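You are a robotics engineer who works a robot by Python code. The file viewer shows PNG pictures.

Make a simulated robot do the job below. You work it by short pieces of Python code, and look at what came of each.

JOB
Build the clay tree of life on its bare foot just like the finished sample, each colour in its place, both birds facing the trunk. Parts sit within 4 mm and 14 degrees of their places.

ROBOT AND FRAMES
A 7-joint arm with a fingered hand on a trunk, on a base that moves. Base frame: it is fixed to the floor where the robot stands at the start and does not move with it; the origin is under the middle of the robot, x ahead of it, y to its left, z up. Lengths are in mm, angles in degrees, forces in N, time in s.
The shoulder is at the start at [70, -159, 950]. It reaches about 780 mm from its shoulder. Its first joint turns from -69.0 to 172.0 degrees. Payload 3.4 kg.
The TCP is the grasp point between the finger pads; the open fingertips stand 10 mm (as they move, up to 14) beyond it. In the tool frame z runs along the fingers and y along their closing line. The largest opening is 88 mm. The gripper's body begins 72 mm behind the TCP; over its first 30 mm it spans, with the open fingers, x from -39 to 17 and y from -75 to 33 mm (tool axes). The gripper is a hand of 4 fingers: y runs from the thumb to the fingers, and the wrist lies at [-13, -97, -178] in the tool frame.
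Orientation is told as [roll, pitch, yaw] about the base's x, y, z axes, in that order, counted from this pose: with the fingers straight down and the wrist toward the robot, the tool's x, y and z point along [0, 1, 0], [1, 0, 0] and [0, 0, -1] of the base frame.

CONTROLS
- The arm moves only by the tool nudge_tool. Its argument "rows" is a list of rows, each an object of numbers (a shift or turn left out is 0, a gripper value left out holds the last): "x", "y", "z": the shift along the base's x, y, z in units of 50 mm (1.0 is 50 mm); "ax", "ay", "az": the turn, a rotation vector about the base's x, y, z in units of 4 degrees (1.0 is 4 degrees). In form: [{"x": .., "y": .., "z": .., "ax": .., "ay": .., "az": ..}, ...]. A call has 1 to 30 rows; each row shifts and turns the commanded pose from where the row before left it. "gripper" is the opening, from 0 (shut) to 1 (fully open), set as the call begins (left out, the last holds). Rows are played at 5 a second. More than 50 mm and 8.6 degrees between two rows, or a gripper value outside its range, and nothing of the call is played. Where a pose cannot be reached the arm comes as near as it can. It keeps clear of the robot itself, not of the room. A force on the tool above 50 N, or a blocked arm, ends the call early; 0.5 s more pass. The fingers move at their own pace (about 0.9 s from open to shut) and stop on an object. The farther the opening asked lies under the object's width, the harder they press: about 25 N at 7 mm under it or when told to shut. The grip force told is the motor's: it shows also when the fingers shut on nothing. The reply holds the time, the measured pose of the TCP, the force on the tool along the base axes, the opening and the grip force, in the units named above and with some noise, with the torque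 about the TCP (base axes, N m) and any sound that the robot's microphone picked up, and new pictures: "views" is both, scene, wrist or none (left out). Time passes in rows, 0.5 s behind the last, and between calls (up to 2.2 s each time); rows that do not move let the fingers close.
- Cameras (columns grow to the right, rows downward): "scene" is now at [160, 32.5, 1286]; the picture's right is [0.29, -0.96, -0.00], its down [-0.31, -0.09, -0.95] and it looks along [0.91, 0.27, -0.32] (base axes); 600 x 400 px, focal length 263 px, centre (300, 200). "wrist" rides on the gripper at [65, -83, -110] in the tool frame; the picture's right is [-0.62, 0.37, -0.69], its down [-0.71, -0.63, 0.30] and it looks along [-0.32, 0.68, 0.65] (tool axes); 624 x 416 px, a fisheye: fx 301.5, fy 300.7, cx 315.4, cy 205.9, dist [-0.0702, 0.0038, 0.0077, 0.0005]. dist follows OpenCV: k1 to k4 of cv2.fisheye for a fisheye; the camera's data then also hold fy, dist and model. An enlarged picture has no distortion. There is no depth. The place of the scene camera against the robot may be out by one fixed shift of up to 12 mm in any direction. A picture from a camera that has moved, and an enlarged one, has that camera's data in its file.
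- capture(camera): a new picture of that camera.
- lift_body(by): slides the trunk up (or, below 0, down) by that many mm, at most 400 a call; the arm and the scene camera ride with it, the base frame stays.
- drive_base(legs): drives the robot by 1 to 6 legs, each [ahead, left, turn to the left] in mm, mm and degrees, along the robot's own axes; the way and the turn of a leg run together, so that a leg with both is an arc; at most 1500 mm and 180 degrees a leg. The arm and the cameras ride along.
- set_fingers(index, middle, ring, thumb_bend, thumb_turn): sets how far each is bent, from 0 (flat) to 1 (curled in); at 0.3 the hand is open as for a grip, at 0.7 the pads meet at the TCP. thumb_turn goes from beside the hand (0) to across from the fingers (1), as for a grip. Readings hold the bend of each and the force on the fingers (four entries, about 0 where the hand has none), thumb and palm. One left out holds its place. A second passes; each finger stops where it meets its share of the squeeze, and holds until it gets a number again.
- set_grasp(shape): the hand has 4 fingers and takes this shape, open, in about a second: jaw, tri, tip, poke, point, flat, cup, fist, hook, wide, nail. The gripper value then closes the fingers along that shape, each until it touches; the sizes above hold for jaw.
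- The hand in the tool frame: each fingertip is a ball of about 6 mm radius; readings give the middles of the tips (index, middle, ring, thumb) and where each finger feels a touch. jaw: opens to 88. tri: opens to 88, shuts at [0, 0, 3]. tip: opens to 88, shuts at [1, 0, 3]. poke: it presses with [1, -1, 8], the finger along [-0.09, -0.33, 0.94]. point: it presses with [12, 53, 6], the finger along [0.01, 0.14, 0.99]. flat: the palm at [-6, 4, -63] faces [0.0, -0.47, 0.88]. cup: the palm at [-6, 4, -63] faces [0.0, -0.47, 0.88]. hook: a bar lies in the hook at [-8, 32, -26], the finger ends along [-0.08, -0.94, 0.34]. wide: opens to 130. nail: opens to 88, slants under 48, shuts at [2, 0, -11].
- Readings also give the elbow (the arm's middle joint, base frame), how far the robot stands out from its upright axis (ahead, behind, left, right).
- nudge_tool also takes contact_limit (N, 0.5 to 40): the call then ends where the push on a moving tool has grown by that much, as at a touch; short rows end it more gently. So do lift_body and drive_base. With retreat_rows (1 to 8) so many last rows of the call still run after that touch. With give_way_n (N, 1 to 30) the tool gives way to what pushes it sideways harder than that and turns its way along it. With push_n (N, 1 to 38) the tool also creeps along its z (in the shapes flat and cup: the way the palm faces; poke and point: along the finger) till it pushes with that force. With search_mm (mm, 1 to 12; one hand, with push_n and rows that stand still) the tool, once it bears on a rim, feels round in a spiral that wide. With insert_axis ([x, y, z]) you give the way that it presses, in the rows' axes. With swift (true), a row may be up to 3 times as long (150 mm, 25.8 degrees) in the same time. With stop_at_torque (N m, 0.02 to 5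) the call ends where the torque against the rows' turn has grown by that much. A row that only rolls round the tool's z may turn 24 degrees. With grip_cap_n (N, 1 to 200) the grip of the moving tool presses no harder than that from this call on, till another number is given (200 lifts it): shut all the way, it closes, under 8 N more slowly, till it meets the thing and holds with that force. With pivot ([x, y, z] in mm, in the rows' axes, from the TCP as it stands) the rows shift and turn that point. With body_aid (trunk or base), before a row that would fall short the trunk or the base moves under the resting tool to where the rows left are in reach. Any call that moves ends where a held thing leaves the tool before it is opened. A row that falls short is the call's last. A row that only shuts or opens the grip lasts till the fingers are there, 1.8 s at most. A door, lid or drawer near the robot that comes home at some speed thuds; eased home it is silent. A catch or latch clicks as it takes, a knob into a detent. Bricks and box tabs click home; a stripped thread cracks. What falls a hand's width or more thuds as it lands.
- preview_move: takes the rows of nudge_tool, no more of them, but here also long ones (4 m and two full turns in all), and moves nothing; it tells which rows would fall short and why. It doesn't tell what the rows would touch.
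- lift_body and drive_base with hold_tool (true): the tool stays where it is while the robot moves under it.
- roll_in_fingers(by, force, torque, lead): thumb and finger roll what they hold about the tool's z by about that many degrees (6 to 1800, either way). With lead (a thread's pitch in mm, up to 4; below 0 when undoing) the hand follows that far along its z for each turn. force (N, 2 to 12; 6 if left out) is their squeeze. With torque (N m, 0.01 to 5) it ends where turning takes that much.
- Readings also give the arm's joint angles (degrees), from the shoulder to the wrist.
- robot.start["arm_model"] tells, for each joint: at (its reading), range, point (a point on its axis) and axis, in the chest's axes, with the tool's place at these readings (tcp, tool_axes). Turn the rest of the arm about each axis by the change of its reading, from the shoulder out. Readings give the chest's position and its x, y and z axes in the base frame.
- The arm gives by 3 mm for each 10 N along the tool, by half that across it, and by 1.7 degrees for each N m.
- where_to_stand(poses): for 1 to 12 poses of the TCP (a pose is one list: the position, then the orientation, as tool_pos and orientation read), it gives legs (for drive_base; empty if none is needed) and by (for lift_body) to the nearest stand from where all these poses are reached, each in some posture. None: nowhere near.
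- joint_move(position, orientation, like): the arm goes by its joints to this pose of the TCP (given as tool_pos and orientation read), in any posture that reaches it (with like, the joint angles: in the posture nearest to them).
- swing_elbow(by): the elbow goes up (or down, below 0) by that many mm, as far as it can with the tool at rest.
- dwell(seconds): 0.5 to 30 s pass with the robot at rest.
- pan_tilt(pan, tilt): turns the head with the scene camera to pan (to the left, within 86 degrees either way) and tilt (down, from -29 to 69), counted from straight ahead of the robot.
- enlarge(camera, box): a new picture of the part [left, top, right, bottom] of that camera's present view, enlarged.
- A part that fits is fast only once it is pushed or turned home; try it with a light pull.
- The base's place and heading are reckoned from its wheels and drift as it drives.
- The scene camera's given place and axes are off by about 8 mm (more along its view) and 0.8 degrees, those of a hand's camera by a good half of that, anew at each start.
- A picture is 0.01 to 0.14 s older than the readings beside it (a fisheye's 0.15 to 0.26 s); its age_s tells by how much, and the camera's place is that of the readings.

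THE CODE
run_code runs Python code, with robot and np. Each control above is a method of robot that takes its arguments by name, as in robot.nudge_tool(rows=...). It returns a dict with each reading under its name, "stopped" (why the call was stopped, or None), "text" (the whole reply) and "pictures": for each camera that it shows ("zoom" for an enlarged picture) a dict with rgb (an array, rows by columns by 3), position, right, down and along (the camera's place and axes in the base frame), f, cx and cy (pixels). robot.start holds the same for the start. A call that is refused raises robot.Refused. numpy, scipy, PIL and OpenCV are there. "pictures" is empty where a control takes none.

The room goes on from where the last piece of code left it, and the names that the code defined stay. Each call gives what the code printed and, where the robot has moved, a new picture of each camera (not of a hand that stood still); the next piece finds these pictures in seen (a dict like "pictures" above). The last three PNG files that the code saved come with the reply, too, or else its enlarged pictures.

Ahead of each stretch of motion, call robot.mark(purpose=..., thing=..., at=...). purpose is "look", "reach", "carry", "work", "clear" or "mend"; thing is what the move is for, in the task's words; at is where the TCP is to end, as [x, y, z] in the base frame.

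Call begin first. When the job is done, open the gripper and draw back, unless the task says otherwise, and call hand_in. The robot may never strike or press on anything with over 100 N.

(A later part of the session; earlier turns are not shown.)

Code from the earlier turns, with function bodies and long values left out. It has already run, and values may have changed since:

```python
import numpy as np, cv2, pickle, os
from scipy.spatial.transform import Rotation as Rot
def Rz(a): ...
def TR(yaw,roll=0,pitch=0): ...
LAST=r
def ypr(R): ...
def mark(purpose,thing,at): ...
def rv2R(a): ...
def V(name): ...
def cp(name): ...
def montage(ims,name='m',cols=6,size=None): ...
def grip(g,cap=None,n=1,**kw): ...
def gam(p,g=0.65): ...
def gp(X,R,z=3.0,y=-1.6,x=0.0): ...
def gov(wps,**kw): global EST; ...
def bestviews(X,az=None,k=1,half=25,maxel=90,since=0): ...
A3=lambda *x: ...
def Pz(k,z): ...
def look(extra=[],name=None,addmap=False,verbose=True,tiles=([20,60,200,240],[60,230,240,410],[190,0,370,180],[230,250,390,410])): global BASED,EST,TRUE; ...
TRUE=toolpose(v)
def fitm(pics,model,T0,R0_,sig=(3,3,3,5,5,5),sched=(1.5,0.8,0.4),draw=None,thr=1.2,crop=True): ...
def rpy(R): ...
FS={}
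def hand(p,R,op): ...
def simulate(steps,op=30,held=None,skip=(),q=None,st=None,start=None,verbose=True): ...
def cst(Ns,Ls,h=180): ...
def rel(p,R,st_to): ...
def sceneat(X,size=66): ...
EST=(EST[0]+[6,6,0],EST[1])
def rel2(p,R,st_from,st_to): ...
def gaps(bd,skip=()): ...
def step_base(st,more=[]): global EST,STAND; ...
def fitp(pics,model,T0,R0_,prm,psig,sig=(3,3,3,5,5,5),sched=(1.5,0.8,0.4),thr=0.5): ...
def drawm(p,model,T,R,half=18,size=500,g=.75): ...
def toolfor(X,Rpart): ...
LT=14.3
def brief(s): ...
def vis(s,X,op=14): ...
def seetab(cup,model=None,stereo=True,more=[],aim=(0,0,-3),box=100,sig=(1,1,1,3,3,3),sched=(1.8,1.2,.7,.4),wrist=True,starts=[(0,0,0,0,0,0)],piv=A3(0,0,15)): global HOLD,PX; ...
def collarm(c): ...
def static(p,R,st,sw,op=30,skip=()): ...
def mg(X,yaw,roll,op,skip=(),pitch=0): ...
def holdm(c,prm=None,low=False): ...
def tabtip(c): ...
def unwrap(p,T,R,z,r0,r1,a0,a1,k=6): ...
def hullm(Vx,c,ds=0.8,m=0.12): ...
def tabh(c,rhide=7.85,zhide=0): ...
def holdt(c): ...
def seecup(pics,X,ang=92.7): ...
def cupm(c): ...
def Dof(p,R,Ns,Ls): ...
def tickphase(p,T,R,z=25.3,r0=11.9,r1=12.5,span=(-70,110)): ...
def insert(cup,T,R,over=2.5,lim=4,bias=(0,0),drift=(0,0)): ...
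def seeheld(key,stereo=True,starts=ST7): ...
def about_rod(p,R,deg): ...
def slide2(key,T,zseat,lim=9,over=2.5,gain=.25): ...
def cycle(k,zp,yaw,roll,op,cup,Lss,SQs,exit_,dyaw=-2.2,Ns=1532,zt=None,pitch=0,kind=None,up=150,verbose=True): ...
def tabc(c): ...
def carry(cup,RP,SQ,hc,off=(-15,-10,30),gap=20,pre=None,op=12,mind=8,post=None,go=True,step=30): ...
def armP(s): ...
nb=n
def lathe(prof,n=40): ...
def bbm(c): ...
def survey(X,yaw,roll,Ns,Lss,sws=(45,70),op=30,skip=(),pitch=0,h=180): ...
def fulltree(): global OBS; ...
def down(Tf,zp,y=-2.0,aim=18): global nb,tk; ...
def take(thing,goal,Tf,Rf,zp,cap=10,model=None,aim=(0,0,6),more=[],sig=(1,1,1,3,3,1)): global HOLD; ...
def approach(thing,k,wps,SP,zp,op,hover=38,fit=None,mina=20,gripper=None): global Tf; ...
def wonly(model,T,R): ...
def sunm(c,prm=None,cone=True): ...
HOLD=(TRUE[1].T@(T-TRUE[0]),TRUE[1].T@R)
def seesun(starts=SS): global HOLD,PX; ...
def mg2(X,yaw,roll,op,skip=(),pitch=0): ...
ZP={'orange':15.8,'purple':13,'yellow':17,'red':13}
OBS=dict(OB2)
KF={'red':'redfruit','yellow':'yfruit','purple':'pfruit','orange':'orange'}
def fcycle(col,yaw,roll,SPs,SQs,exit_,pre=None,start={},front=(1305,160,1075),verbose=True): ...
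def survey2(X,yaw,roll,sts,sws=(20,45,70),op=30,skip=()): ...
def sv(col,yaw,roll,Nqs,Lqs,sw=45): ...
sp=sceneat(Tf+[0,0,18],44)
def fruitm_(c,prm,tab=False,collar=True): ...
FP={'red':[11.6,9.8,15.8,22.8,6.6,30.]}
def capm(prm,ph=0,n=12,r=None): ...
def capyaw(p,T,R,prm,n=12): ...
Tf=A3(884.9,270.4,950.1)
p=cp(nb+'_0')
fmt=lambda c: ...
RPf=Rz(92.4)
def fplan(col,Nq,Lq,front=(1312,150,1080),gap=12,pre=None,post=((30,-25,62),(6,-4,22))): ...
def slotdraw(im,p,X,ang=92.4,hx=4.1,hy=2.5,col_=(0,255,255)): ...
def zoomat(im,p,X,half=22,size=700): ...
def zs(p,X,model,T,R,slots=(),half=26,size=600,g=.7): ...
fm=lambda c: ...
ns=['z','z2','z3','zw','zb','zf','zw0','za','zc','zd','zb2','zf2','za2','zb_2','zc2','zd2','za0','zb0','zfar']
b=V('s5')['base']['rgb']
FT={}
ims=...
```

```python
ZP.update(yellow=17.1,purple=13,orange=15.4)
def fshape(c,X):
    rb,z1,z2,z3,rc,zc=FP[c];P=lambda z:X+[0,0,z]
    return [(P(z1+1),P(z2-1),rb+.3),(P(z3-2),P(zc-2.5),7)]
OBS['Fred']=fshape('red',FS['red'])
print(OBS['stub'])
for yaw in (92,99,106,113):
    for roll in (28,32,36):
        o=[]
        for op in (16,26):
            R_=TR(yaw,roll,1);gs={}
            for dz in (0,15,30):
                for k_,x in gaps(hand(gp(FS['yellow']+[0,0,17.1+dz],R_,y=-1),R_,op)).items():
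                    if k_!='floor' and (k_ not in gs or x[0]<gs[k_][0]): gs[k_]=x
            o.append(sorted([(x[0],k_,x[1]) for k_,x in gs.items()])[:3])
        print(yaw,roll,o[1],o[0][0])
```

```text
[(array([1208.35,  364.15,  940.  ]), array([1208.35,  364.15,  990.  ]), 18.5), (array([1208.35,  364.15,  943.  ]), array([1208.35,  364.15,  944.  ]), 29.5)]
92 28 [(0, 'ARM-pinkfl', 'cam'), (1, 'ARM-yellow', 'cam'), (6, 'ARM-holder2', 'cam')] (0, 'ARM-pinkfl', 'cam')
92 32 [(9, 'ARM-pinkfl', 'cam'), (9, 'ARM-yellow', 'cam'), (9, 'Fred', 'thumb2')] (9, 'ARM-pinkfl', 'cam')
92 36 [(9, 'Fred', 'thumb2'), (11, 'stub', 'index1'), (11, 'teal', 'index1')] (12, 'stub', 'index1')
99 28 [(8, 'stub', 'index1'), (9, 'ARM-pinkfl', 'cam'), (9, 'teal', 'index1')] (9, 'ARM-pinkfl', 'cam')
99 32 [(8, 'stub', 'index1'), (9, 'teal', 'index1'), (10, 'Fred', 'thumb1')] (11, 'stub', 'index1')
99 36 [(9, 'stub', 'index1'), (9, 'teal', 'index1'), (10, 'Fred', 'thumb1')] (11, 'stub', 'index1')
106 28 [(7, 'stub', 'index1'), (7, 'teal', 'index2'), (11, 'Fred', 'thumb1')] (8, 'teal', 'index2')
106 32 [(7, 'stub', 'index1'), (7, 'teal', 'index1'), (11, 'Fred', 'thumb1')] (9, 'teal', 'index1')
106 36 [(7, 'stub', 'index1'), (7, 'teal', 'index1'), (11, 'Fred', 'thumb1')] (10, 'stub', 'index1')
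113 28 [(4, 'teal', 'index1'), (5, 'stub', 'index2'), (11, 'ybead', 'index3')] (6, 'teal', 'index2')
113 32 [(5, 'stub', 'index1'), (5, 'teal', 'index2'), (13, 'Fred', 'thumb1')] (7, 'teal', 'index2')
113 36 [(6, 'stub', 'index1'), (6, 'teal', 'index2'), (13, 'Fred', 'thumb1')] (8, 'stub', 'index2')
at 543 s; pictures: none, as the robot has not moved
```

```python
for yaw,roll in ((99,33),(102,32),(102,34),(105,33)):
    R_=TR(yaw,roll,1);gs={}
    for dz in (0,10,20):
        for k_,x in gaps(hand(gp(FS['yellow']+[0,0,17.1+dz],R_,y=-1),R_,26)).items():
            if k_ not in gs or x[0]<gs[k_][0]: gs[k_]=x
    print(yaw,roll,sorted([(x[0],k_,x[1]) for k_,x in gs.items()]))
col='yellow';k=KF[col];Rk=TR(104.2,32.5);tk=gp(FT[col]+[0,0,ZP[col]],Rk,y=-2)
p0=EST[0].copy()
for Ns,Ls in ((1532,68),(1560,68),(1590,68)):
    SP=cst(Ns,Ls);w=rel((975,118,1075),Rk,SP)
    wps=[(p0+[2,0,30],EST[1]),(p0+[22,-25,62],EST[1]),(A3(1305,190,1068),TR(110,30)),w]
    s=simulate(wps+[('base',SP),(tk+[0,0,70],Rk),(tk,Rk)],op=30,skip=(k,'Fred'),verbose=False);print(Ns,Ls,w[0].round(),brief(s),s['sw'],s['gaps'])
```

```text
99 33 [(5, 'floor', 'middle1'), (8, 'stub', 'index1'), (10, 'Fred', 'thumb1'), (12, 'teal', 'index1'), (20, 'ARM-yellow', 'cam'), (20, 'rod', 'index1'), (21, 'ARM-pinkfl', 'cam'), (25, 'ARM-holder2', 'cam'), (25, 'ybead', 'index3'), (42, 'ARM-bluebird', 'cam')]
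102 32 [(5, 'floor', 'middle1'), (8, 'stub', 'index1'), (11, 'Fred', 'thumb1'), (11, 'teal', 'index2'), (19, 'rod', 'index1'), (21, 'ARM-yellow', 'cam'), (23, 'ARM-pinkfl', 'cam'), (23, 'ybead', 'index3'), (27, 'ARM-holder2', 'cam'), (43, 'ARM-bluebird', 'cam')]
102 34 [(5, 'floor', 'middle1'), (8, 'stub', 'index1'), (11, 'Fred', 'thumb1'), (11, 'teal', 'index2'), (19, 'rod', 'index1'), (24, 'ybead', 'index3'), (26, 'ARM-yellow', 'cam'), (27, 'ARM-pinkfl', 'cam'), (32, 'ARM-holder2', 'cam')]
105 33 [(5, 'floor', 'middle1'), (7, 'stub', 'index1'), (10, 'teal', 'index2'), (11, 'Fred', 'thumb1'), (19, 'rod', 'index1'), (21, 'ybead', 'index3'), (27, 'ARM-yellow', 'cam'), (29, 'ARM-pinkfl', 'cam'), (34, 'ARM-holder2', 'cam')]
1532 68 [1232.  117. 1075.] mm (6, 7) D 458 head 336 arm [(23, 'molc', 'flange')] [(7, 'floor', 'middle1'), (17, 'teal', 'index2')] sw 35 q [115, 21, 28, 86, -115, -52, 166] [41, 44, 44, 38, 38, 37, 35] {'teal': (17, 'index2'), 'ARM-holder2': (39, 'cam'), 'ARM-molc': (23, 'flange'), 'floor': (7, 'middle1')}
1560 68 [1204.  117. 1075.] mm (12, 7) D 485 head 338 arm [(23, 'molc', 'flange')] [(7, 'floor', 'middle1'), (17, 'teal', 'index2')] sw 34 q [112, 19, 29, 76, -111, -50, 160] [41, 44, 44, 38, 38, 37, 34] {'teal': (17, 'index2'), 'ARM-holder2': (39, 'cam'), 'ARM-molc': (23, 'flange'), 'floor': (7, 'middle1')}
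1590 68 [1174.  116. 1075.] mm (20, 7) D 515 head 341 arm [(23, 'molc', 'flange')] [(7, 'floor', 'middle1'), (17, 'teal', 'index2')] sw 34 q [107, 16, 30, 64, -105, -48, 152] [41, 44, 44, 38, 38, 37, 34] {'teal': (17, 'index2'), 'ARM-holder2': (39, 'cam'), 'ARM-molc': (23, 'flange'), 'floor': (7, 'middle1')}
at 543 s; pictures: none, as the robot has not moved
```

```python
p0=EST[0].copy();R0e=EST[1].copy()
def exitpath(): 
    p0=EST[0].copy();return [(p0+[7,2,22],EST[1]),(p0+[24,2,52],EST[1])]
for Ns,Ls in ((1600,30),(1610,60),(1590,0)):
    SP=cst(Ns,Ls);w=rel((975,118,1085),Rk,SP)
    e=exitpath();s0=simulate(e,op=30,verbose=False)
    wps=[(A3(1300,200,1062),TR(111,30)),(A3(1260,135,1080),TR(106,32)),w]
    s=simulate(wps+[('base',SP),(tk+[0,0,70],Rk),(tk,Rk)],op=30,skip=(k,),q=s0['q'],start=s0['start'],verbose=False);print(Ns,Ls,w[0].round(),brief(s),s['sw'],s['gaps'])
    Rp=TR(102,34,1);tpl=gp(FS[col]+[0,0,ZP[col]],Rp,y=-1)
    for Nq,Lq in ((1800,0),(1820,30),(1840,30)):
        SQ=cst(Nq,Lq);w2=rel2((1315,150,1080),Rp,SP,SQ)
        s2=simulate([(tk+[0,0,62],Rk),w2,('base',SQ),(tpl+[45,-45,80],Rp),(tpl+[14,-2,45],Rp),(tpl+[0,0,24],Rp),(tpl,Rp)],op=20,q=s['q'],st=s['st'],start=s['start'],skip=(k,),verbose=False)
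        print('      SQ',Nq,Lq,w2[0].round(),brief(s2),vis(s2,FS[col]+[0,0,-8],18))
print(s0['gaps'])
```

```text
1600 30 [1163.  154. 1085.] mm (17, 7) D 525 head 338 arm [(23, 'molc', 'flange')] [(7, 'floor', 'middle1')] sw 35 q [105, 19, 30, 60, -104, -45, 146] [45, 40, 39, 39, 38, 35] {'ARM-molc': (23, 'flange'), 'floor': (7, 'middle1')}
      SQ 1800 0 [1115.  180. 1080.] mm (16, 7) D 522 head 345 arm [(26, 'yellow', 'cam')] [(5, 'floor', 'middle1'), (9, 'stub', 'index1')] sw 35 q [116, 49, 15, 67, -111, -24, 136] [(7, 'thumb1'), (7, 'thumb2')]
      SQ 1820 30 [1095.  150. 1080.] mm (14, 7) D 522 head 343 arm [(26, 'yellow', 'cam')] [(5, 'floor', 'middle1'), (9, 'stub', 'index1')] sw 34 q [114, 45, 18, 66, -110, -27, 138] [(5, 'flange'), (7, 'thumb1')]
      SQ 1840 30 [1075.  150. 1080.] mm (16, 7) D 529 head 343 arm [(26, 'yellow', 'cam')] [(5, 'floor', 'middle1'), (9, 'stub', 'index1')] sw 34 q [109, 42, 21, 57, -102, -27, 130] [(5, 'flange'), (8, 'thumb1')]
1610 60 [1154.  124. 1085.] mm (17, 7) D 534 head 338 arm [(23, 'molc', 'flange')] [(7, 'floor', 'middle1')] sw 35 q [103, 15, 32, 55, -101, -47, 144] [45, 40, 39, 39, 38, 35] {'ARM-molc': (23, 'flange'), 'floor': (7, 'middle1')}
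      SQ 1800 0 [1125.  210. 1080.] mm (15, 7) D 532 head 344 arm [(26, 'yellow', 'cam')] [(-7, 'holder2', 'ring3'), (5, 'floor', 'middle1')] sw 34 q [116, 49, 15, 67, -111, -24, 136] [(7, 'thumb1'), (7, 'thumb2')]
      SQ 1820 30 [1105.  180. 1080.] mm (14, 7) D 532 head 342 arm [(26, 'yellow', 'cam')] [(5, 'floor', 'middle1'), (9, 'stub', 'index1')] sw 34 q [114, 45, 18, 66, -110, -27, 138] [(5, 'flange'), (7, 'thumb1')]
      SQ 1840 30 [1085.  180. 1080.] mm (16, 7) D 532 head 343 arm [(26, 'yellow', 'cam')] [(5, 'floor', 'middle1'), (9, 'stub', 'index1')] sw 34 q [109, 42, 21, 57, -102, -27, 130] [(5, 'flange'), (8, 'thumb1')]
1590 0 [1173.  184. 1085.] mm (17, 7) D 517 head 338 arm [(23, 'molc', 'flange')] [(5, 'holder2', 'ring3'), (7, 'floor', 'middle1')] sw 34 q [107, 23, 28, 63, -107, -43, 147] [45, 40, 40, 40, 38, 34] {'holder2': (5, 'ring3'), 'ARM-molc': (23, 'flange'), 'floor': (7, 'middle1')}
      SQ 1800 0 [1105.  150. 1080.] mm (16, 7) D 515 head 345 arm [(26, 'yellow', 'cam')] [(5, 'floor', 'middle1'), (9, 'stub', 'index1')] sw 35 q [116, 49, 15, 67, -111, -24, 136] [(7, 'thumb1'), (7, 'thumb2')]
      SQ 1820 30 [1085.  120. 1080.] mm (14, 7) D 515 head 343 arm [(26, 'yellow', 'cam')] [(5, 'floor', 'middle1'), (9, 'stub', 'index1')] sw 34 q [114, 45, 18, 66, -110, -27, 138] [(5, 'flange'), (7, 'thumb1')]
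      SQ 1840 30 [1065.  120. 1080.] mm (16, 7) D 529 head 343 arm [(26, 'yellow', 'cam')] [(5, 'floor', 'middle1'), (9, 'stub', 'index1')] sw 34 q [109, 42, 22, 57, -102, -27, 130] [(5, 'flange'), (8, 'thumb1')]
{'Fred': (3, 'index1'), 'teal': (23, 'index3'), 'floor': (8, 'middle1'), 'ARM-holder2': (40, 'cam')}
at 543 s; pictures: none, as the robot has not moved
```

```python
def leave(thing,op=31):
    e=exitpath();mark('clear',thing,e[-1][0]);grip(op/88,200);return e
SP=cst(1600,25);w=rel((975,112,1085),Rk,SP)
e=leave('red fruit');gov(e,step=14,blend=8,hold=1)
n=look([(FS['red']+[0,0,15],110)],verbose=False);pics=[cp(n+'_0'),sceneat(FS['red']+[0,0,15],44)]
fmr=lambda c:fruitm_(c,FP['red']);T_,R_,i_=fitm(pics,fmr,FS['red'],RPf,sig=(1,1,1,2,2,.01),sched=(1.5,1,.6,.4),thr=.5);print('red',(T_-FS['red']).round(2),rpy(R_),i_['inl'])
ims=[zs(q,T_+[0,0,14],fmr,T_,R_,half=28,size=450) for q in pics]
assert np.linalg.norm(T_-FS['red'])<2.5
wps=[(A3(1300,200,1062),TR(111,30)),(A3(1260,140,1080),TR(106,32)),w]
s=simulate(wps+[('base',SP),(tk+[0,0,70],Rk),(tk,Rk)],op=31,skip=(k,),verbose=False);print(w[0].round(),brief(s),s['gaps'])
assert min([x[0] for k_,x in s['gaps'].items() if k_!='floor'])>=15
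mark('reach','yellow fruit',tk);gov(wps,step=30,rstep=7,blend=30);step_base(SP)
def hover(col,h=42):
    global Tf,p,sp,fm,fmt
    s=simulate([(tk+[0,0,80],Rk),(tk,Rk)],op=31,skip=(KF[col],),verbose=False);print(brief(s))
    assert min([x[0] for k_,x in s['gaps'].items() if k_.startswith('ARM')]+[99])>=17 and s['D']<566
    gov([(tk+[0,0,85],Rk),(tk+[0,0,h],Rk)],step=22,blend=12,hold=2)
    Tf=FT[col].copy();n=look([(Tf+[0,0,18],110)]);print(TRUE[0]-tk);sp=sceneat(Tf+[0,0,18],44);p=cp(n+'_0')
    fm=lambda c:fruitm_(c,FP[col]);T_,R_,i_=fitm([p,sp],fm,Tf,Rz(94.6),sig=(2,2,.3,1,1,.01),sched=(1.5,1,.6,.4),thr=.5);print((T_-Tf).round(2),rpy(R_),i_['inl'],capyaw(p,T_,R_,FP[col]));Tf=T_
    return [zs(q,T_+[0,0,16],fm,T_,R_,half=28,size=450) for q in (p,sp)]
montage(ims+hover('yellow',46),'hov',cols=4,size=450)
```

```text
t544.2 W [1254.4  287.   965.2] [115.5  28.7   1.7] F [-0.1 -0.5  2.6] op 32.4 gf 0.1 q [125, 48, 15, 88, -124, -31, 141] sw 41 cz 1209.2  
   tips [[8.7, 21.1, 2.6], [-8.1, 22.0, 3.3], [-20.9, -5.5, -47.5], [0.1, -22.0, 1.6]] ff [0.0, 4.1, 0.1, 0.1, 0.0, 0.1] tq [0.07, 0.01, 0.03]
t545.7 W [1276.8  289.7 1014.5] [115.5  28.6   1.7] F [ 0.1 -0.  -0.3] op 31.5 gf 0.1 q [139, 52, 11, 96, -119, -36, 132] sw 46 cz 1210.4  
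red [-0.03 -0.27  0.19] [ 0.24 -0.15 92.4 ] 0.97
[1163.  153. 1085.] mm (17, 7) D 525 head 341 arm [(23, 'molc', 'flange')] [(7, 'floor', 'middle1')] sw 36 q [105, 20, 31, 59, -105, -45, 146] {'ARM-molc': (23, 'flange'), 'floor': (7, 'middle1')}
t548.4 W [1165.8  154.1 1082.6] [104.6  32.6  -0.2] F [-0.9 -0.9  0.4] op 31.5 gf 0.0 q [123, 25, 32, 73, -100, -53, 139] sw 40 cz 1211.2  
t550.4 W [ 976.7  112.3 1082.3] [104.2  32.7  -0.3] F [-0.2  0.7  0.5] op 31.5 gf 0.1 q [123, 25, 32, 73, -100, -53, 139] sw 40 cz 1210.5  
base [1667.9 -135.  -180. ] wanted [1669.9 -133.6  180. ] [713.0, 244.0, 263.0, 339.0]
rebased [-0.1  2.1] base [1668.7 -134.  -180.1]
v270 n 3219 tool [ 977.79  114.07 1087.39] [104.24  32.77  -0.15] true-read [-0.   0.   5.1]
mm (26, 7) D 524 head 346 arm [(23, 'molc', 'flange')] [(7, 'floor', 'middle1')] sw 36 q [105, 20, 31, 60, -105, -45, 146]
t551.8 W [ 960.7  118.1 1011. ] [104.4  32.5  -0.2] F [-0.1 -0.4  0. ] op 31.5 gf 0.0 q [112, 21, 30, 65, -102, -47, 143] sw 36 cz 1210.0  
rebased [0.  2.1] base [1667.3 -135.4 -180.1]
v271 n 2202 tool [ 959.4   116.45 1017.67] [104.3   32.56  -0.03] true-read [0.  0.  6.7]
[ 0.66 -0.82 47.6 ]
[-0.37  0.17 -0.19] [ 0.1  0.  94.6] 0.86 (np.float64(0.25), np.float64(0.26))
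at 552 s; pictures: scene, wrist, hov_194.png
```

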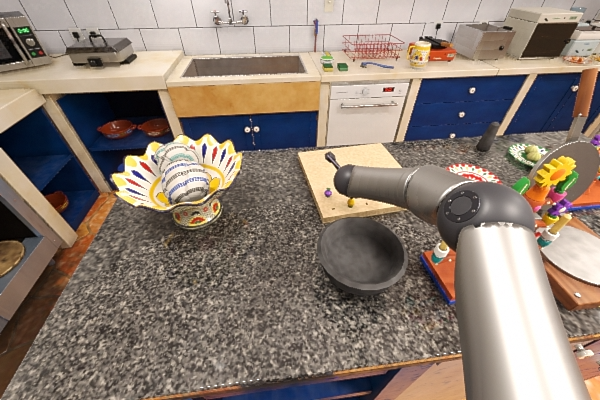

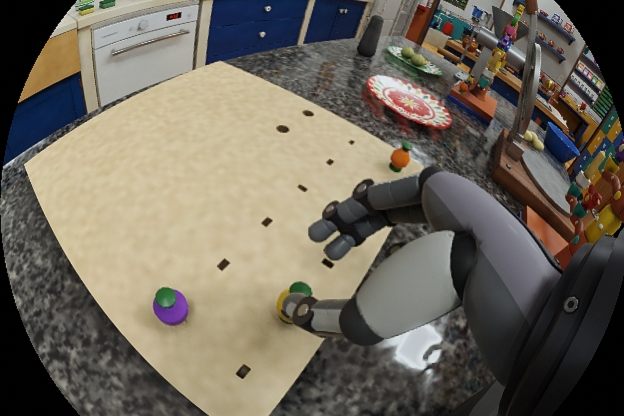

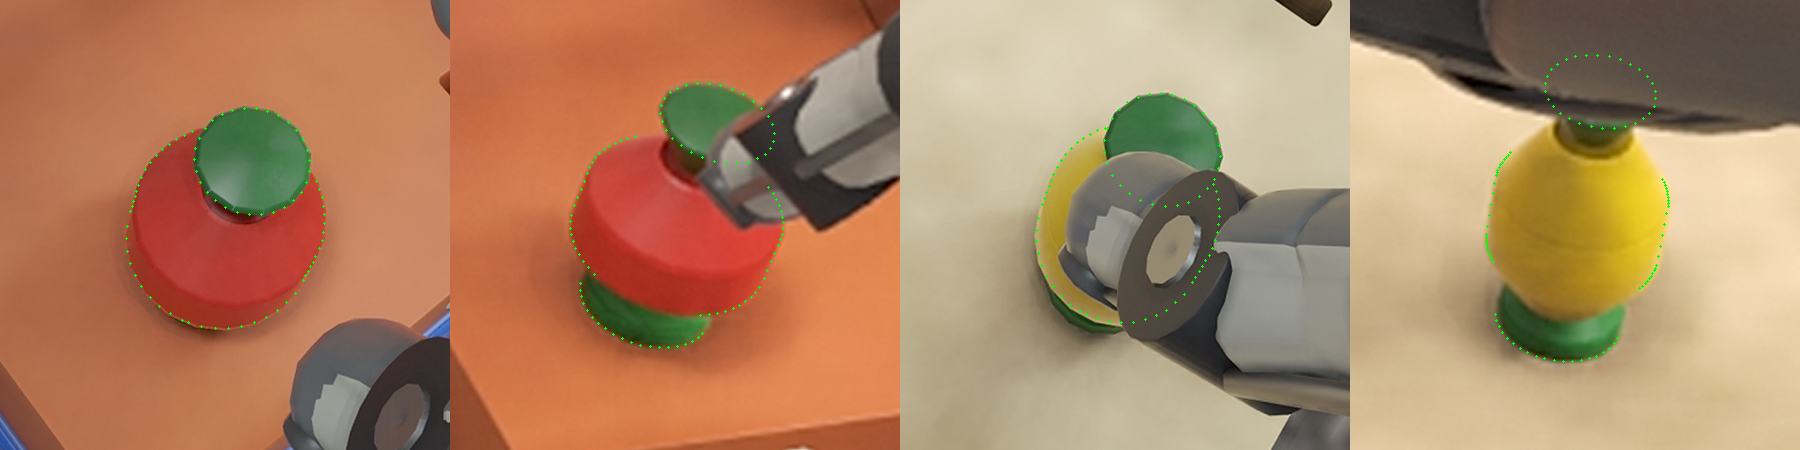

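```python
im=down(Tf,ZP[col],y=-1.0)
p=cp(nb+'_0');T_,R_,i_=fitm([p],fm,Tf,Rz(94.6),sig=(1,1,.2,1,1,.01),sched=(1,.6,.4),thr=.5);print((T_-Tf).round(2),rpy(R_),capyaw(p,T_,R_,FP[col]),TRUE[1].T@(T_+[0,0,ZP[col]]-TRUE[0]))
montage([zs(p,T_+[0,0,16],fm,T_,R_,half=32,size=700)],'dn',size=700)
```

```text
t554.4 W [958.1 117.1 964. ] [104.2  32.6  -0.2] F [ 0.1 -0.3 -0.2] op 31.5 gf 0.1 q [105, 20, 29, 61, -106, -45, 147] sw 35 cz 1209.5  
v273 n 706 tool [958.81 117.07 969.83] [104.24  32.57  -0.04] true-read [0.7 0.  5.8]
[ 0.19  0.61 -0.04] None [0.0, 0.0, 0.0, 0.0, 0.0, 0.0] part in tool [ 0.31 -1.54  3.15]
[ 0.65 -1.45  2.57] [-0.   -0.46 94.6 ] (np.float64(-0.5), np.float64(0.58)) [ 1.46 -3.11  0.83]
at 554 s; pictures: scene, wrist, dn_195.png
```

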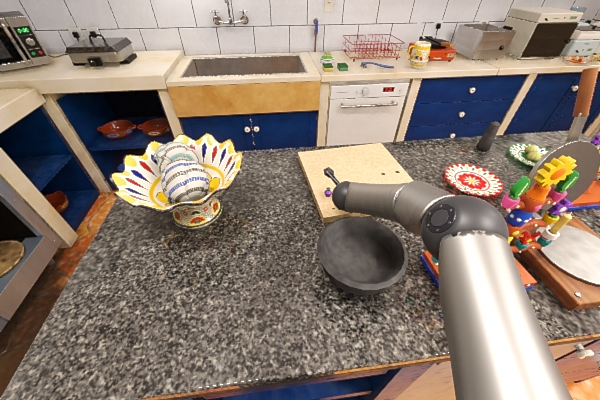

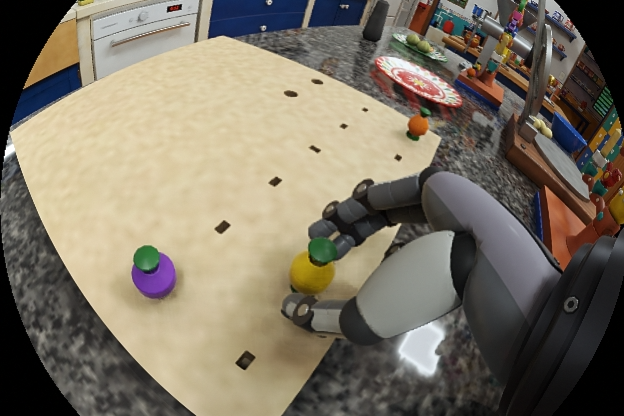

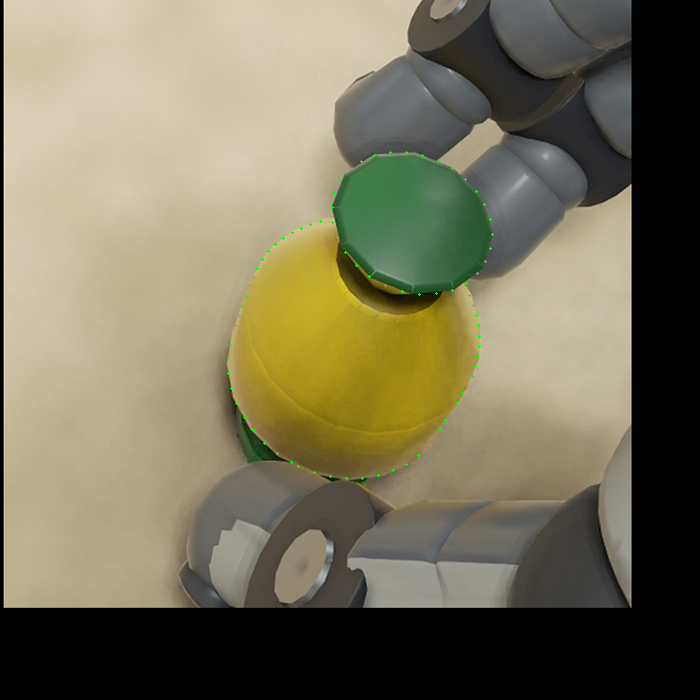

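```python
def refine(col,p,Tf):
    T_,R_,prm,i_=fitp([p],fruitm_,Tf,Rz(94.6),FP[col],[.4,.3,.3,.3,.2,.3],sig=(.3,.3,.02,.2,.2,.01),sched=(.8,.5,.3));print((T_-Tf).round(2),rpy(R_),prm.round(2),i_);FP[col]=prm;return T_
Tg=refine(col,p,Tf);ph0=capyaw(p,Tg,Rz(94.6),FP[col]);print(ph0)
tpl=gp(FS[col]+[0,0,ZP[col]],TR(102,33),y=-1)
T,R,ims=take('yellow fruit',tpl,Tg,Rz(94.6),ZP[col],cap=10,model=fmt,aim=(0,0,18),sig=(1,1,1,3,3,.01))
print(capyaw(PX[0],T,R,FP[col]),HOLD[0])
montage([zs(PX[0],T+[0,0,16],fmt,T,R,half=30),zs(PX[1],T+[0,0,8],fmt,T,R,half=32)],'tk',size=700)
```

```text
[0.25 0.06 0.  ] [-0.01 -0.14 94.6 ] [10.83 12.18 21.94 31.75  6.77 38.63] {'n': 80, 'inl': 0.86}
(np.float64(0.25), np.float64(0.59))
t556.2 W [957.9 116.7 963.6] [104.3  32.5  -0.2] F [0. 0. 0.] op 16.4 gf 9.1 q [105, 20, 29, 61, -106, -45, 147] sw 35 cz 1209.5  
   tips [[8.5, 12.4, 3.2], [-7.8, 12.2, 2.9], [-20.8, -6.6, -51.2], [0.3, -15.9, 1.7]] ff [4.2, 5.2, 0.1, 0.0, 9.0, 0.0] tq [0.0, -0.02, 0.02]
t558.4 W [ 959.6  118.3 1025.8] [104.3  32.5  -0.2] F [-0.   0.3  0. ] op 16.1 gf 9.8 q [114, 21, 30, 66, -101, -48, 141] sw 36 cz 1209.5  
v274 collar-cup [-0.11  1.19 60.22] tip-cup [-0.57  1.22 45.93] rpy [ 1.84 -0.26 94.69] moved [-0.92  0.7   0.77] 119 0.74
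[4.6, 3.8, 0.0, 0.1, 8.5, 0.1]
(np.float64(1.75), np.float64(0.76)) [-8.1  -0.65 17.16]
at 558 s; pictures: scene, wrist, tk_196.png
```

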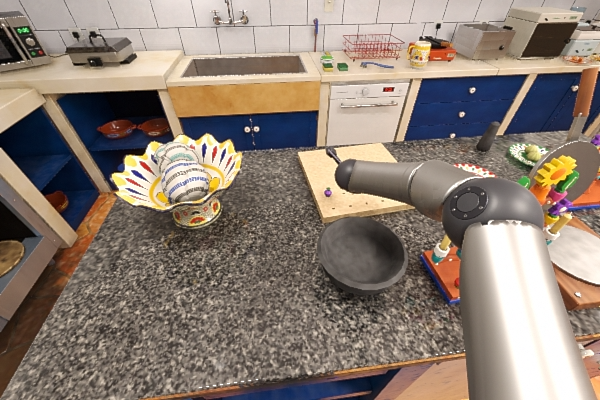

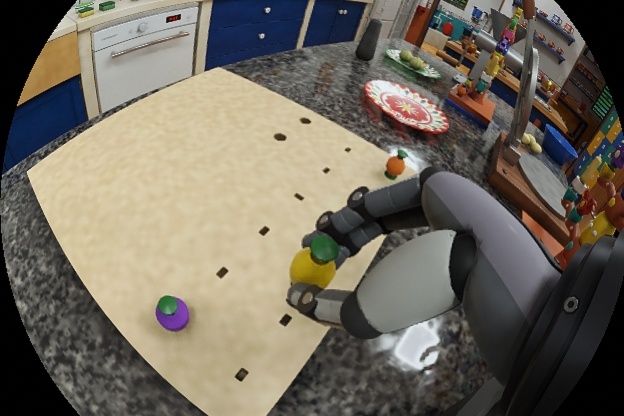

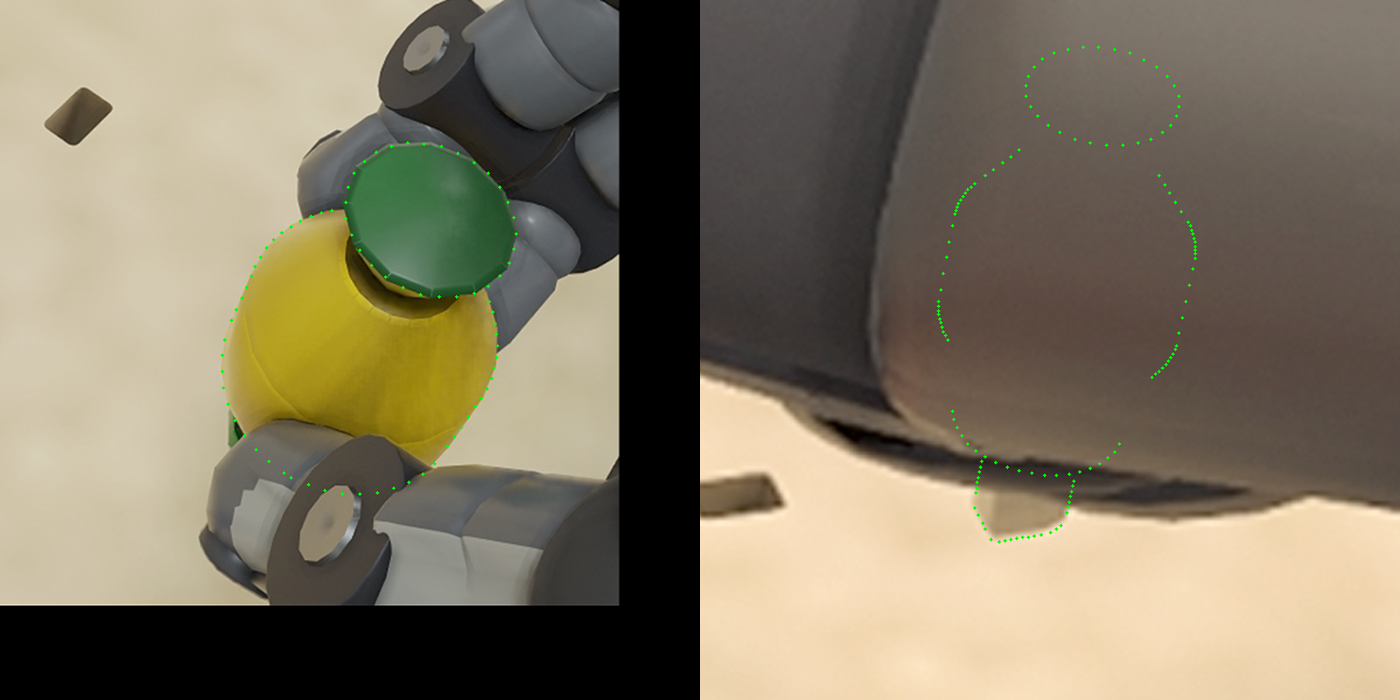

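```python
OBS.pop('yfruit',None)
HOLD=(HOLD[0],HOLD[1]@Rz(1.3))
hc=[(HOLD[0]+HOLD[1]@a,HOLD[0]+HOLD[1]@b,r_) for a,b,r_ in fshape(col,A3(0,0,0))+[(A3(0,0,0),A3(0,0,-12),4)]]
for Nq,Lq in ((1820,20),(1820,0),(1840,10)):
    fplan('yellow',Nq,Lq,front=(1315,150,1085),gap=10,pre=[(A3(985,122,1060),EST[1])],post=((52,-50,52),(18,-3,20)))
```

```text
yellow 1820 20 [100.7  30.8   0.5] [1093.  154. 1085.] mm (20, 7) D 517 head 342 arm [(19, 'pinkfl', 'cam')] [(11, 'stub', 'index1'), (11, 'teal', 'index2')] sw 36 q [116, 45, 19, 63, -101, -32, 126] [38, 42, 42, 44, 39, 36] [(9, 'flange'), (9, 'thumb1')] 
     {'teal': (11, 'index2'), 'stub': (11, 'index1'), 'ARM-pinkfl': (19, 'cam'), 'ybead': (22, 'index3'), 'Fred': (22, 'thumb1'), 'rod': (22, 'index1'), 'ARM-yellow': (24, 'cam'), 'ARM-holder2': (30, 'cam')} 
    final mm (43, 7) D 521 head 346 arm [(18, 'yellow', 'cam')] [(5, 'floor', 'middle1'), (7, 'stub', 'index1')] sw 34 q [112, 44, 19, 62, -102, -30, 129]
yellow 1820 0 [100.7  30.8   0.5] [1093.  174. 1085.] mm (22, 7) D 527 head 343 arm [(19, 'pinkfl', 'cam')] [(11, 'stub', 'index1'), (11, 'teal', 'index2')] sw 37 q [114, 46, 20, 59, -96, -30, 119] [38, 43, 43, 45, 39, 37] [(9, 'thumb1'), (11, 'thumb2')] 
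     {'teal': (11, 'index2'), 'stub': (11, 'index1'), 'ARM-pinkfl': (19, 'cam'), 'holder2': (20, 'middle3'), 'ybead': (22, 'index3'), 'Fred': (22, 'thumb1'), 'rod': (22, 'index1'), 'ARM-yellow': (24, 'cam'), 'ARM-holder2': (30, 'cam')} 
    final mm (50, 7) D 530 head 346 arm [(18, 'yellow', 'cam')] [(5, 'floor', 'middle1'), (7, 'stub', 'index1')] sw 34 q [110, 45, 20, 57, -97, -28, 122]
yellow 1840 10 [100.7  30.8   0.5] [1073.  164. 1085.] mm (23, 7) D 539 head 343 arm [(19, 'pinkfl', 'cam')] [(11, 'stub', 'index1'), (11, 'teal', 'index2')] sw 37 q [109, 43, 25, 52, -92, -32, 115] [38, 42, 42, 43, 39, 37] [(10, 'flange'), (10, 'thumb1')] 
     {'teal': (11, 'index2'), 'stub': (11, 'index1'), 'ARM-pinkfl': (19, 'cam'), 'ybead': (22, 'index3'), 'Fred': (22, 'thumb1'), 'rod': (22, 'index1'), 'ARM-yellow': (24, 'cam'), 'holder2': (25, 'middle3'), 'ARM-holder2': (30, 'cam')} 
    final mm (55, 7) D 543 head 346 arm [(18, 'yellow', 'cam')] [(5, 'floor', 'middle1'), (7, 'stub', 'index1')] sw 35 q [105, 42, 25, 50, -92, -29, 117]
at 558 s; pictures: none, as the robot has not moved
```

```python
wp1,SQ,wp2=fplan('yellow',1820,16,front=(1315,150,1085),gap=10,pre=[(A3(985,122,1060),EST[1])],post=((52,-50,52),(20,-3,20)))
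mark('carry','yellow fruit',wp2[-1][0]-[0,0,LT+10])
gov(wp1,step=30,blend=25);step_base(SQ)
wp2[-1]=(wp2[-1][0]+[2,0,0],wp2[-1][1])
s=simulate(wp2,op=18,held=hc,verbose=False);print(brief(s));assert min([x[0] for x in s['gaps'].values()])>=9
gov(wp2,step=18,blend=15,hold=2)
cup=FS[col].copy();T,R,ims=seetab(cup,fmt,aim=(0,0,18),box=104,sig=(1,1,1,2,2,.01),piv=A3(0,0,17))
print(capyaw(PX[0],T,R,FP[col]),HOLD[0],LAST['finger forces'])
montage([zs(PX[0],T+[0,0,14],fmt,T,R,[cup],half=32),zs(PX[1],T+[0,0,-3],fmt,T,R,[cup],half=32)],'hv',size=700)
```

```text
yellow 1820 16 [100.7  30.8   0.5] [1093.  158. 1085.] mm (20, 7) D 519 head 342 arm [(19, 'pinkfl', 'cam')] [(11, 'stub', 'index1'), (11, 'teal', 'index2')] sw 36 q [116, 45, 19, 62, -100, -31, 124] [38, 42, 42, 44, 39, 36] [(9, 'thumb1'), (10, 'flange')] 
     {'teal': (11, 'index2'), 'stub': (11, 'index1'), 'ARM-pinkfl': (19, 'cam'), 'ybead': (22, 'index3'), 'Fred': (22, 'thumb1'), 'rod': (22, 'index1'), 'ARM-yellow': (24, 'cam'), 'ARM-holder2': (30, 'cam')} 
    final mm (44, 7) D 523 head 346 arm [(18, 'yellow', 'cam')] [(5, 'floor', 'middle1'), (7, 'stub', 'index1')] sw 34 q [112, 44, 19, 61, -101, -29, 128]
t560.2 W [1094.4  157.2 1079.7] [100.7  30.9   0.5] F [0.1 0.2 0. ] op 16.0 gf 9.8 q [143, 39, 20, 106, -110, -59, 152] sw 44 cz 1211.2  
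t562.3 W [1314.3  148.6 1081.3] [100.7  30.9   0.5] F [0.2 1.  0.2] op 16.0 gf 9.5 q [143, 39, 20, 106, -109, -59, 152] sw 44 cz 1210.8  
base [1886.5 -145.6 -180. ] wanted [1889.9 -142.6  180. ] [592.0, 258.0, 263.0, 407.0]
rebased [0.  4.2] base [1882.6 -144.3 -179.9]
v276 n 3401 tool [1310.26  149.69 1083.69] [100.79  30.67   0.83] true-read [0.  0.  2.4]
mm (21, 7) D 512 head 344 arm [(21, 'pinkfl', 'cam')] [(13, 'stub', 'index1'), (13, 'teal', 'index2')] sw 38 q [118, 47, 19, 66, -103, -32, 127]
t565.6 W [1249.9  338.5  992.4] [100.9  31.    0.2] F [-0.4  0.6  0.1] op 15.8 gf 10.4 q [118, 45, 17, 66, -104, -31, 128] sw 37 cz 1210.0  
rebased [0.1 4.2] base [1886.3 -146.5 -179.9]
v277 collar-cup [ 0.7  -1.88 25.56] tip-cup [-0.31 -2.29 11.3 ] rpy [ 4.12  1.45 92.6 ] moved [-1.11 -0.18 -0.18] 184 0.79
(np.float64(1.5), np.float64(0.43)) [-7.23 -0.61 17.9 ] [5.5, 4.7, 0.0, 0.1, 9.3, 0.0]
at 566 s; pictures: scene, wrist, hv_197.png
```

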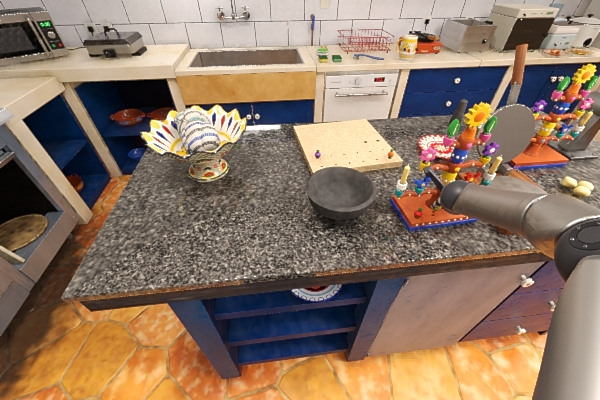

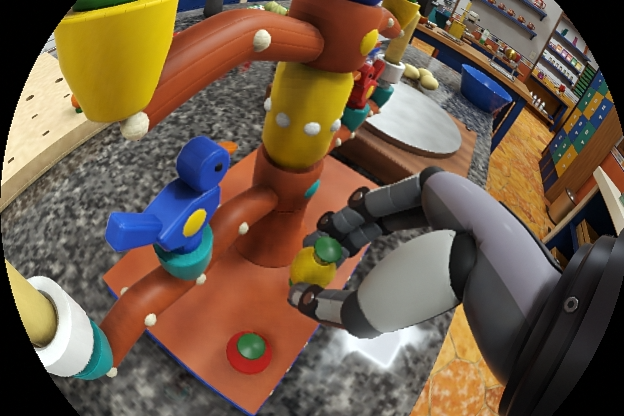

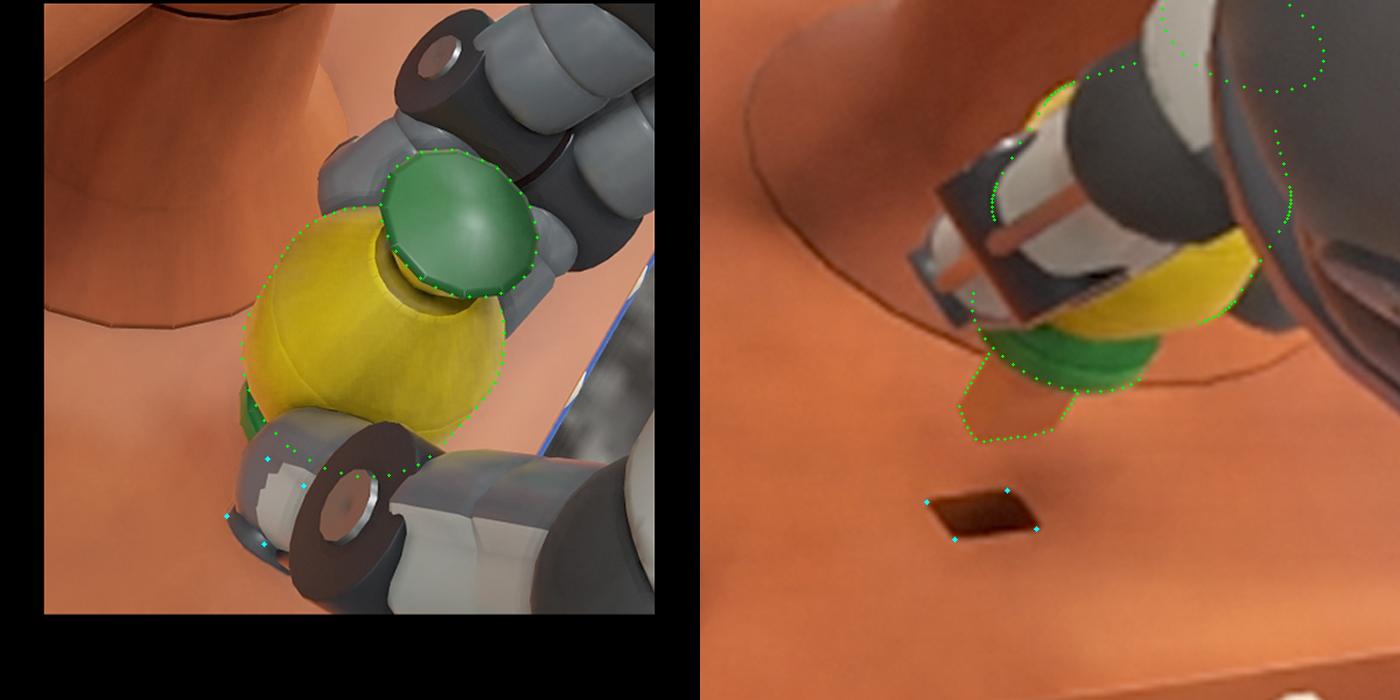

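```python
Rw=rv2R(0.3*np.degrees(Rot.from_matrix(RPf@R.T).as_rotvec()))@R
Rw=Rz(-.8)@Rw
t,Rt=toolfor(cup+[0,0,3]+Rw@A3(0,0,LT),Rw);s=simulate([(t,Rt),(t-[1,0,17],Rt)],op=18,held=hc,verbose=False);print(ypr(Rt).round(1),rpy(Rw),s['gaps'])
gov([(t,Rt)],step=5,blend=0,hold=2)
T,R,ims=seetab(cup,fmt,aim=(0,0,18),box=104,sig=(1,1,1,2,2,.01),piv=A3(0,0,17));print(HOLD[0],capyaw(PX[0],T,R,FP[col]))
montage([zs(PX[0],T+[0,0,14],fmt,T,R,[cup],half=32),zs(PX[1],T+[0,0,-3],fmt,T,R,[cup],half=28)],'hv',size=700)
```

```text
[100.   29.7   0.1] [ 2.88  1.02 91.73] {'rod': (22, 'index1'), 'stub': (11, 'index1'), 'teal': (13, 'index2'), 'ybead': (23, 'index3'), 'Fred': (14, 'thumb1'), 'ARM-holder2': (19, 'cam'), 'ARM-yellow': (16, 'cam'), 'ARM-pinkfl': (18, 'cam'), 'ARM-bluebird': (38, 'cam'), 'floor': (6, 'middle1')}
t566.7 W [1252.8  336.9  984.5] [99.8 29.8  0.1] F [-0.1 -0.3 -0.4] op 15.8 gf 9.9 q [116, 44, 18, 64, -102, -32, 127] sw 36 cz 1210.0  
v279 collar-cup [ 0.74  0.92 17.21] tip-cup [0.05 0.79 2.93] rpy [ 2.8   0.46 91.54] moved [-0.05  0.54 -0.15] 167 0.8
[-7.34 -0.07 18.01] (np.float64(1.5), np.float64(0.49))
at 567 s; pictures: scene, wrist, hv_198.png
```

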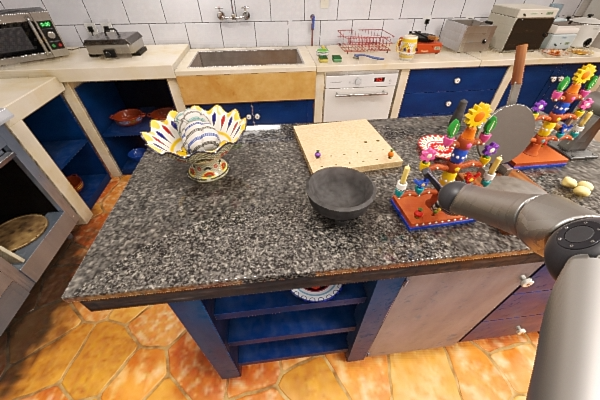

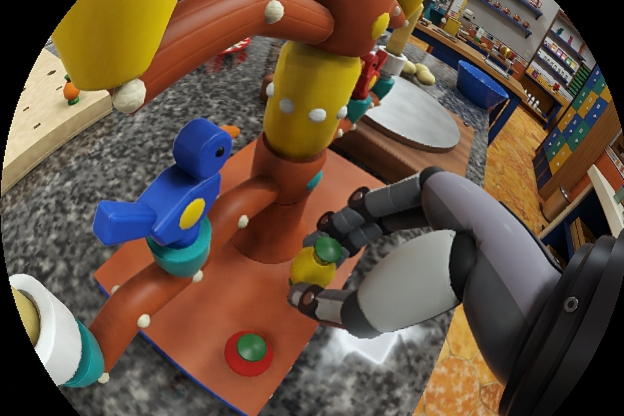

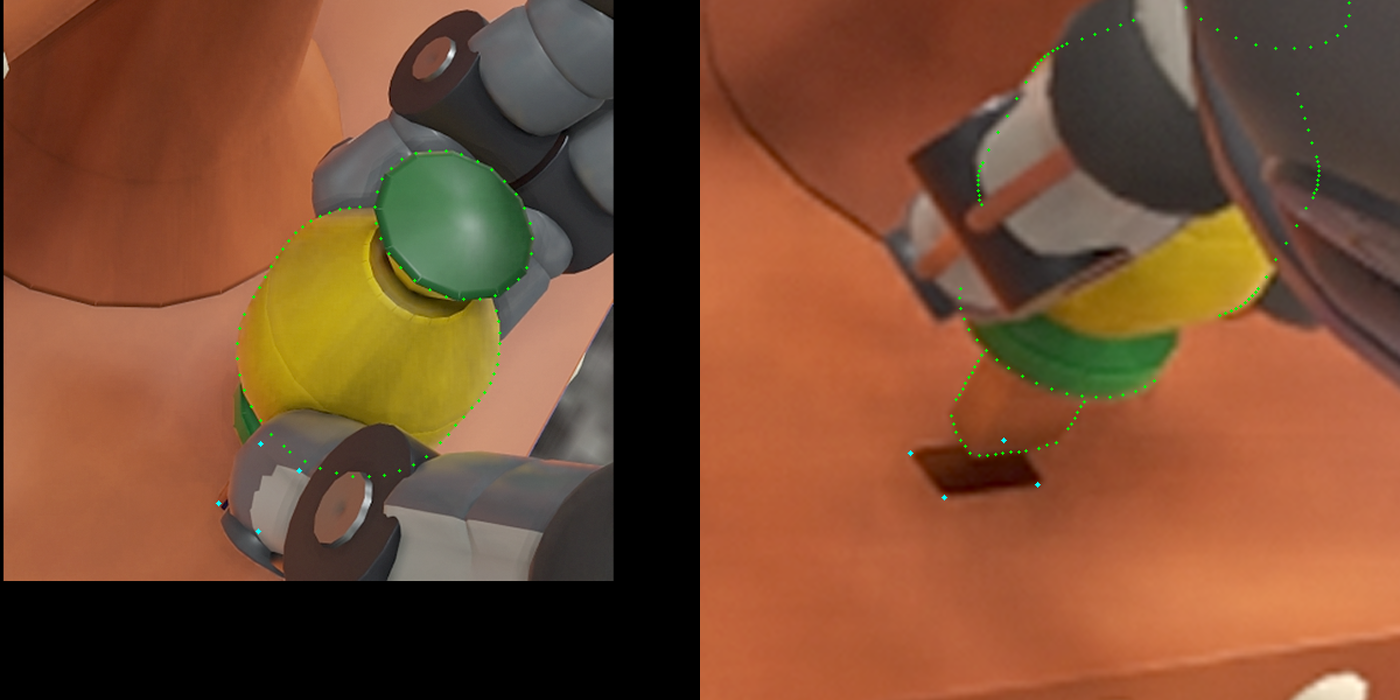

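```python
r=insert(cup,T,R,over=1.0,lim=3,drift=(-.5,0))
T,R,ims=seetab(cup,fm,aim=(0,0,18),box=104,sig=(1,1,1,2,2,.01),piv=A3(0,0,17));print(HOLD[0],capyaw(PX[0],T,R,FP[col]))
montage([zs(PX[0],T+[0,0,14],fm,T,R,[],half=30),zs(PX[1],T+[0,0,8],fm,T,R,[],half=28)],'hv',size=700)
```

```text
t568.5 W [1252.5  335.8  967.8] [99.8 29.8  0. ] F [0.4 0.9 0.4] op 15.8 gf 10.0 q [113, 43, 18, 62, -102, -31, 130] sw 34 cz 1210.0  
insert: stopped None force [0.19, 0.97, 0.38] ff [5.3, 4.1, 0.0, 0.0, 8.9, 0.0]
v281 collar-cup [-0.38 -0.4   0.63] tip-cup [ -0.35  -0.68 -13.67] rpy [-0.12  1.11 91.44] moved [ 0.35 -0.6   0.95] 125 0.8
[-7.08 -0.72 17.07] (np.float64(-0.5), np.float64(0.49))
at 569 s; pictures: scene, wrist, hv_199.png
```

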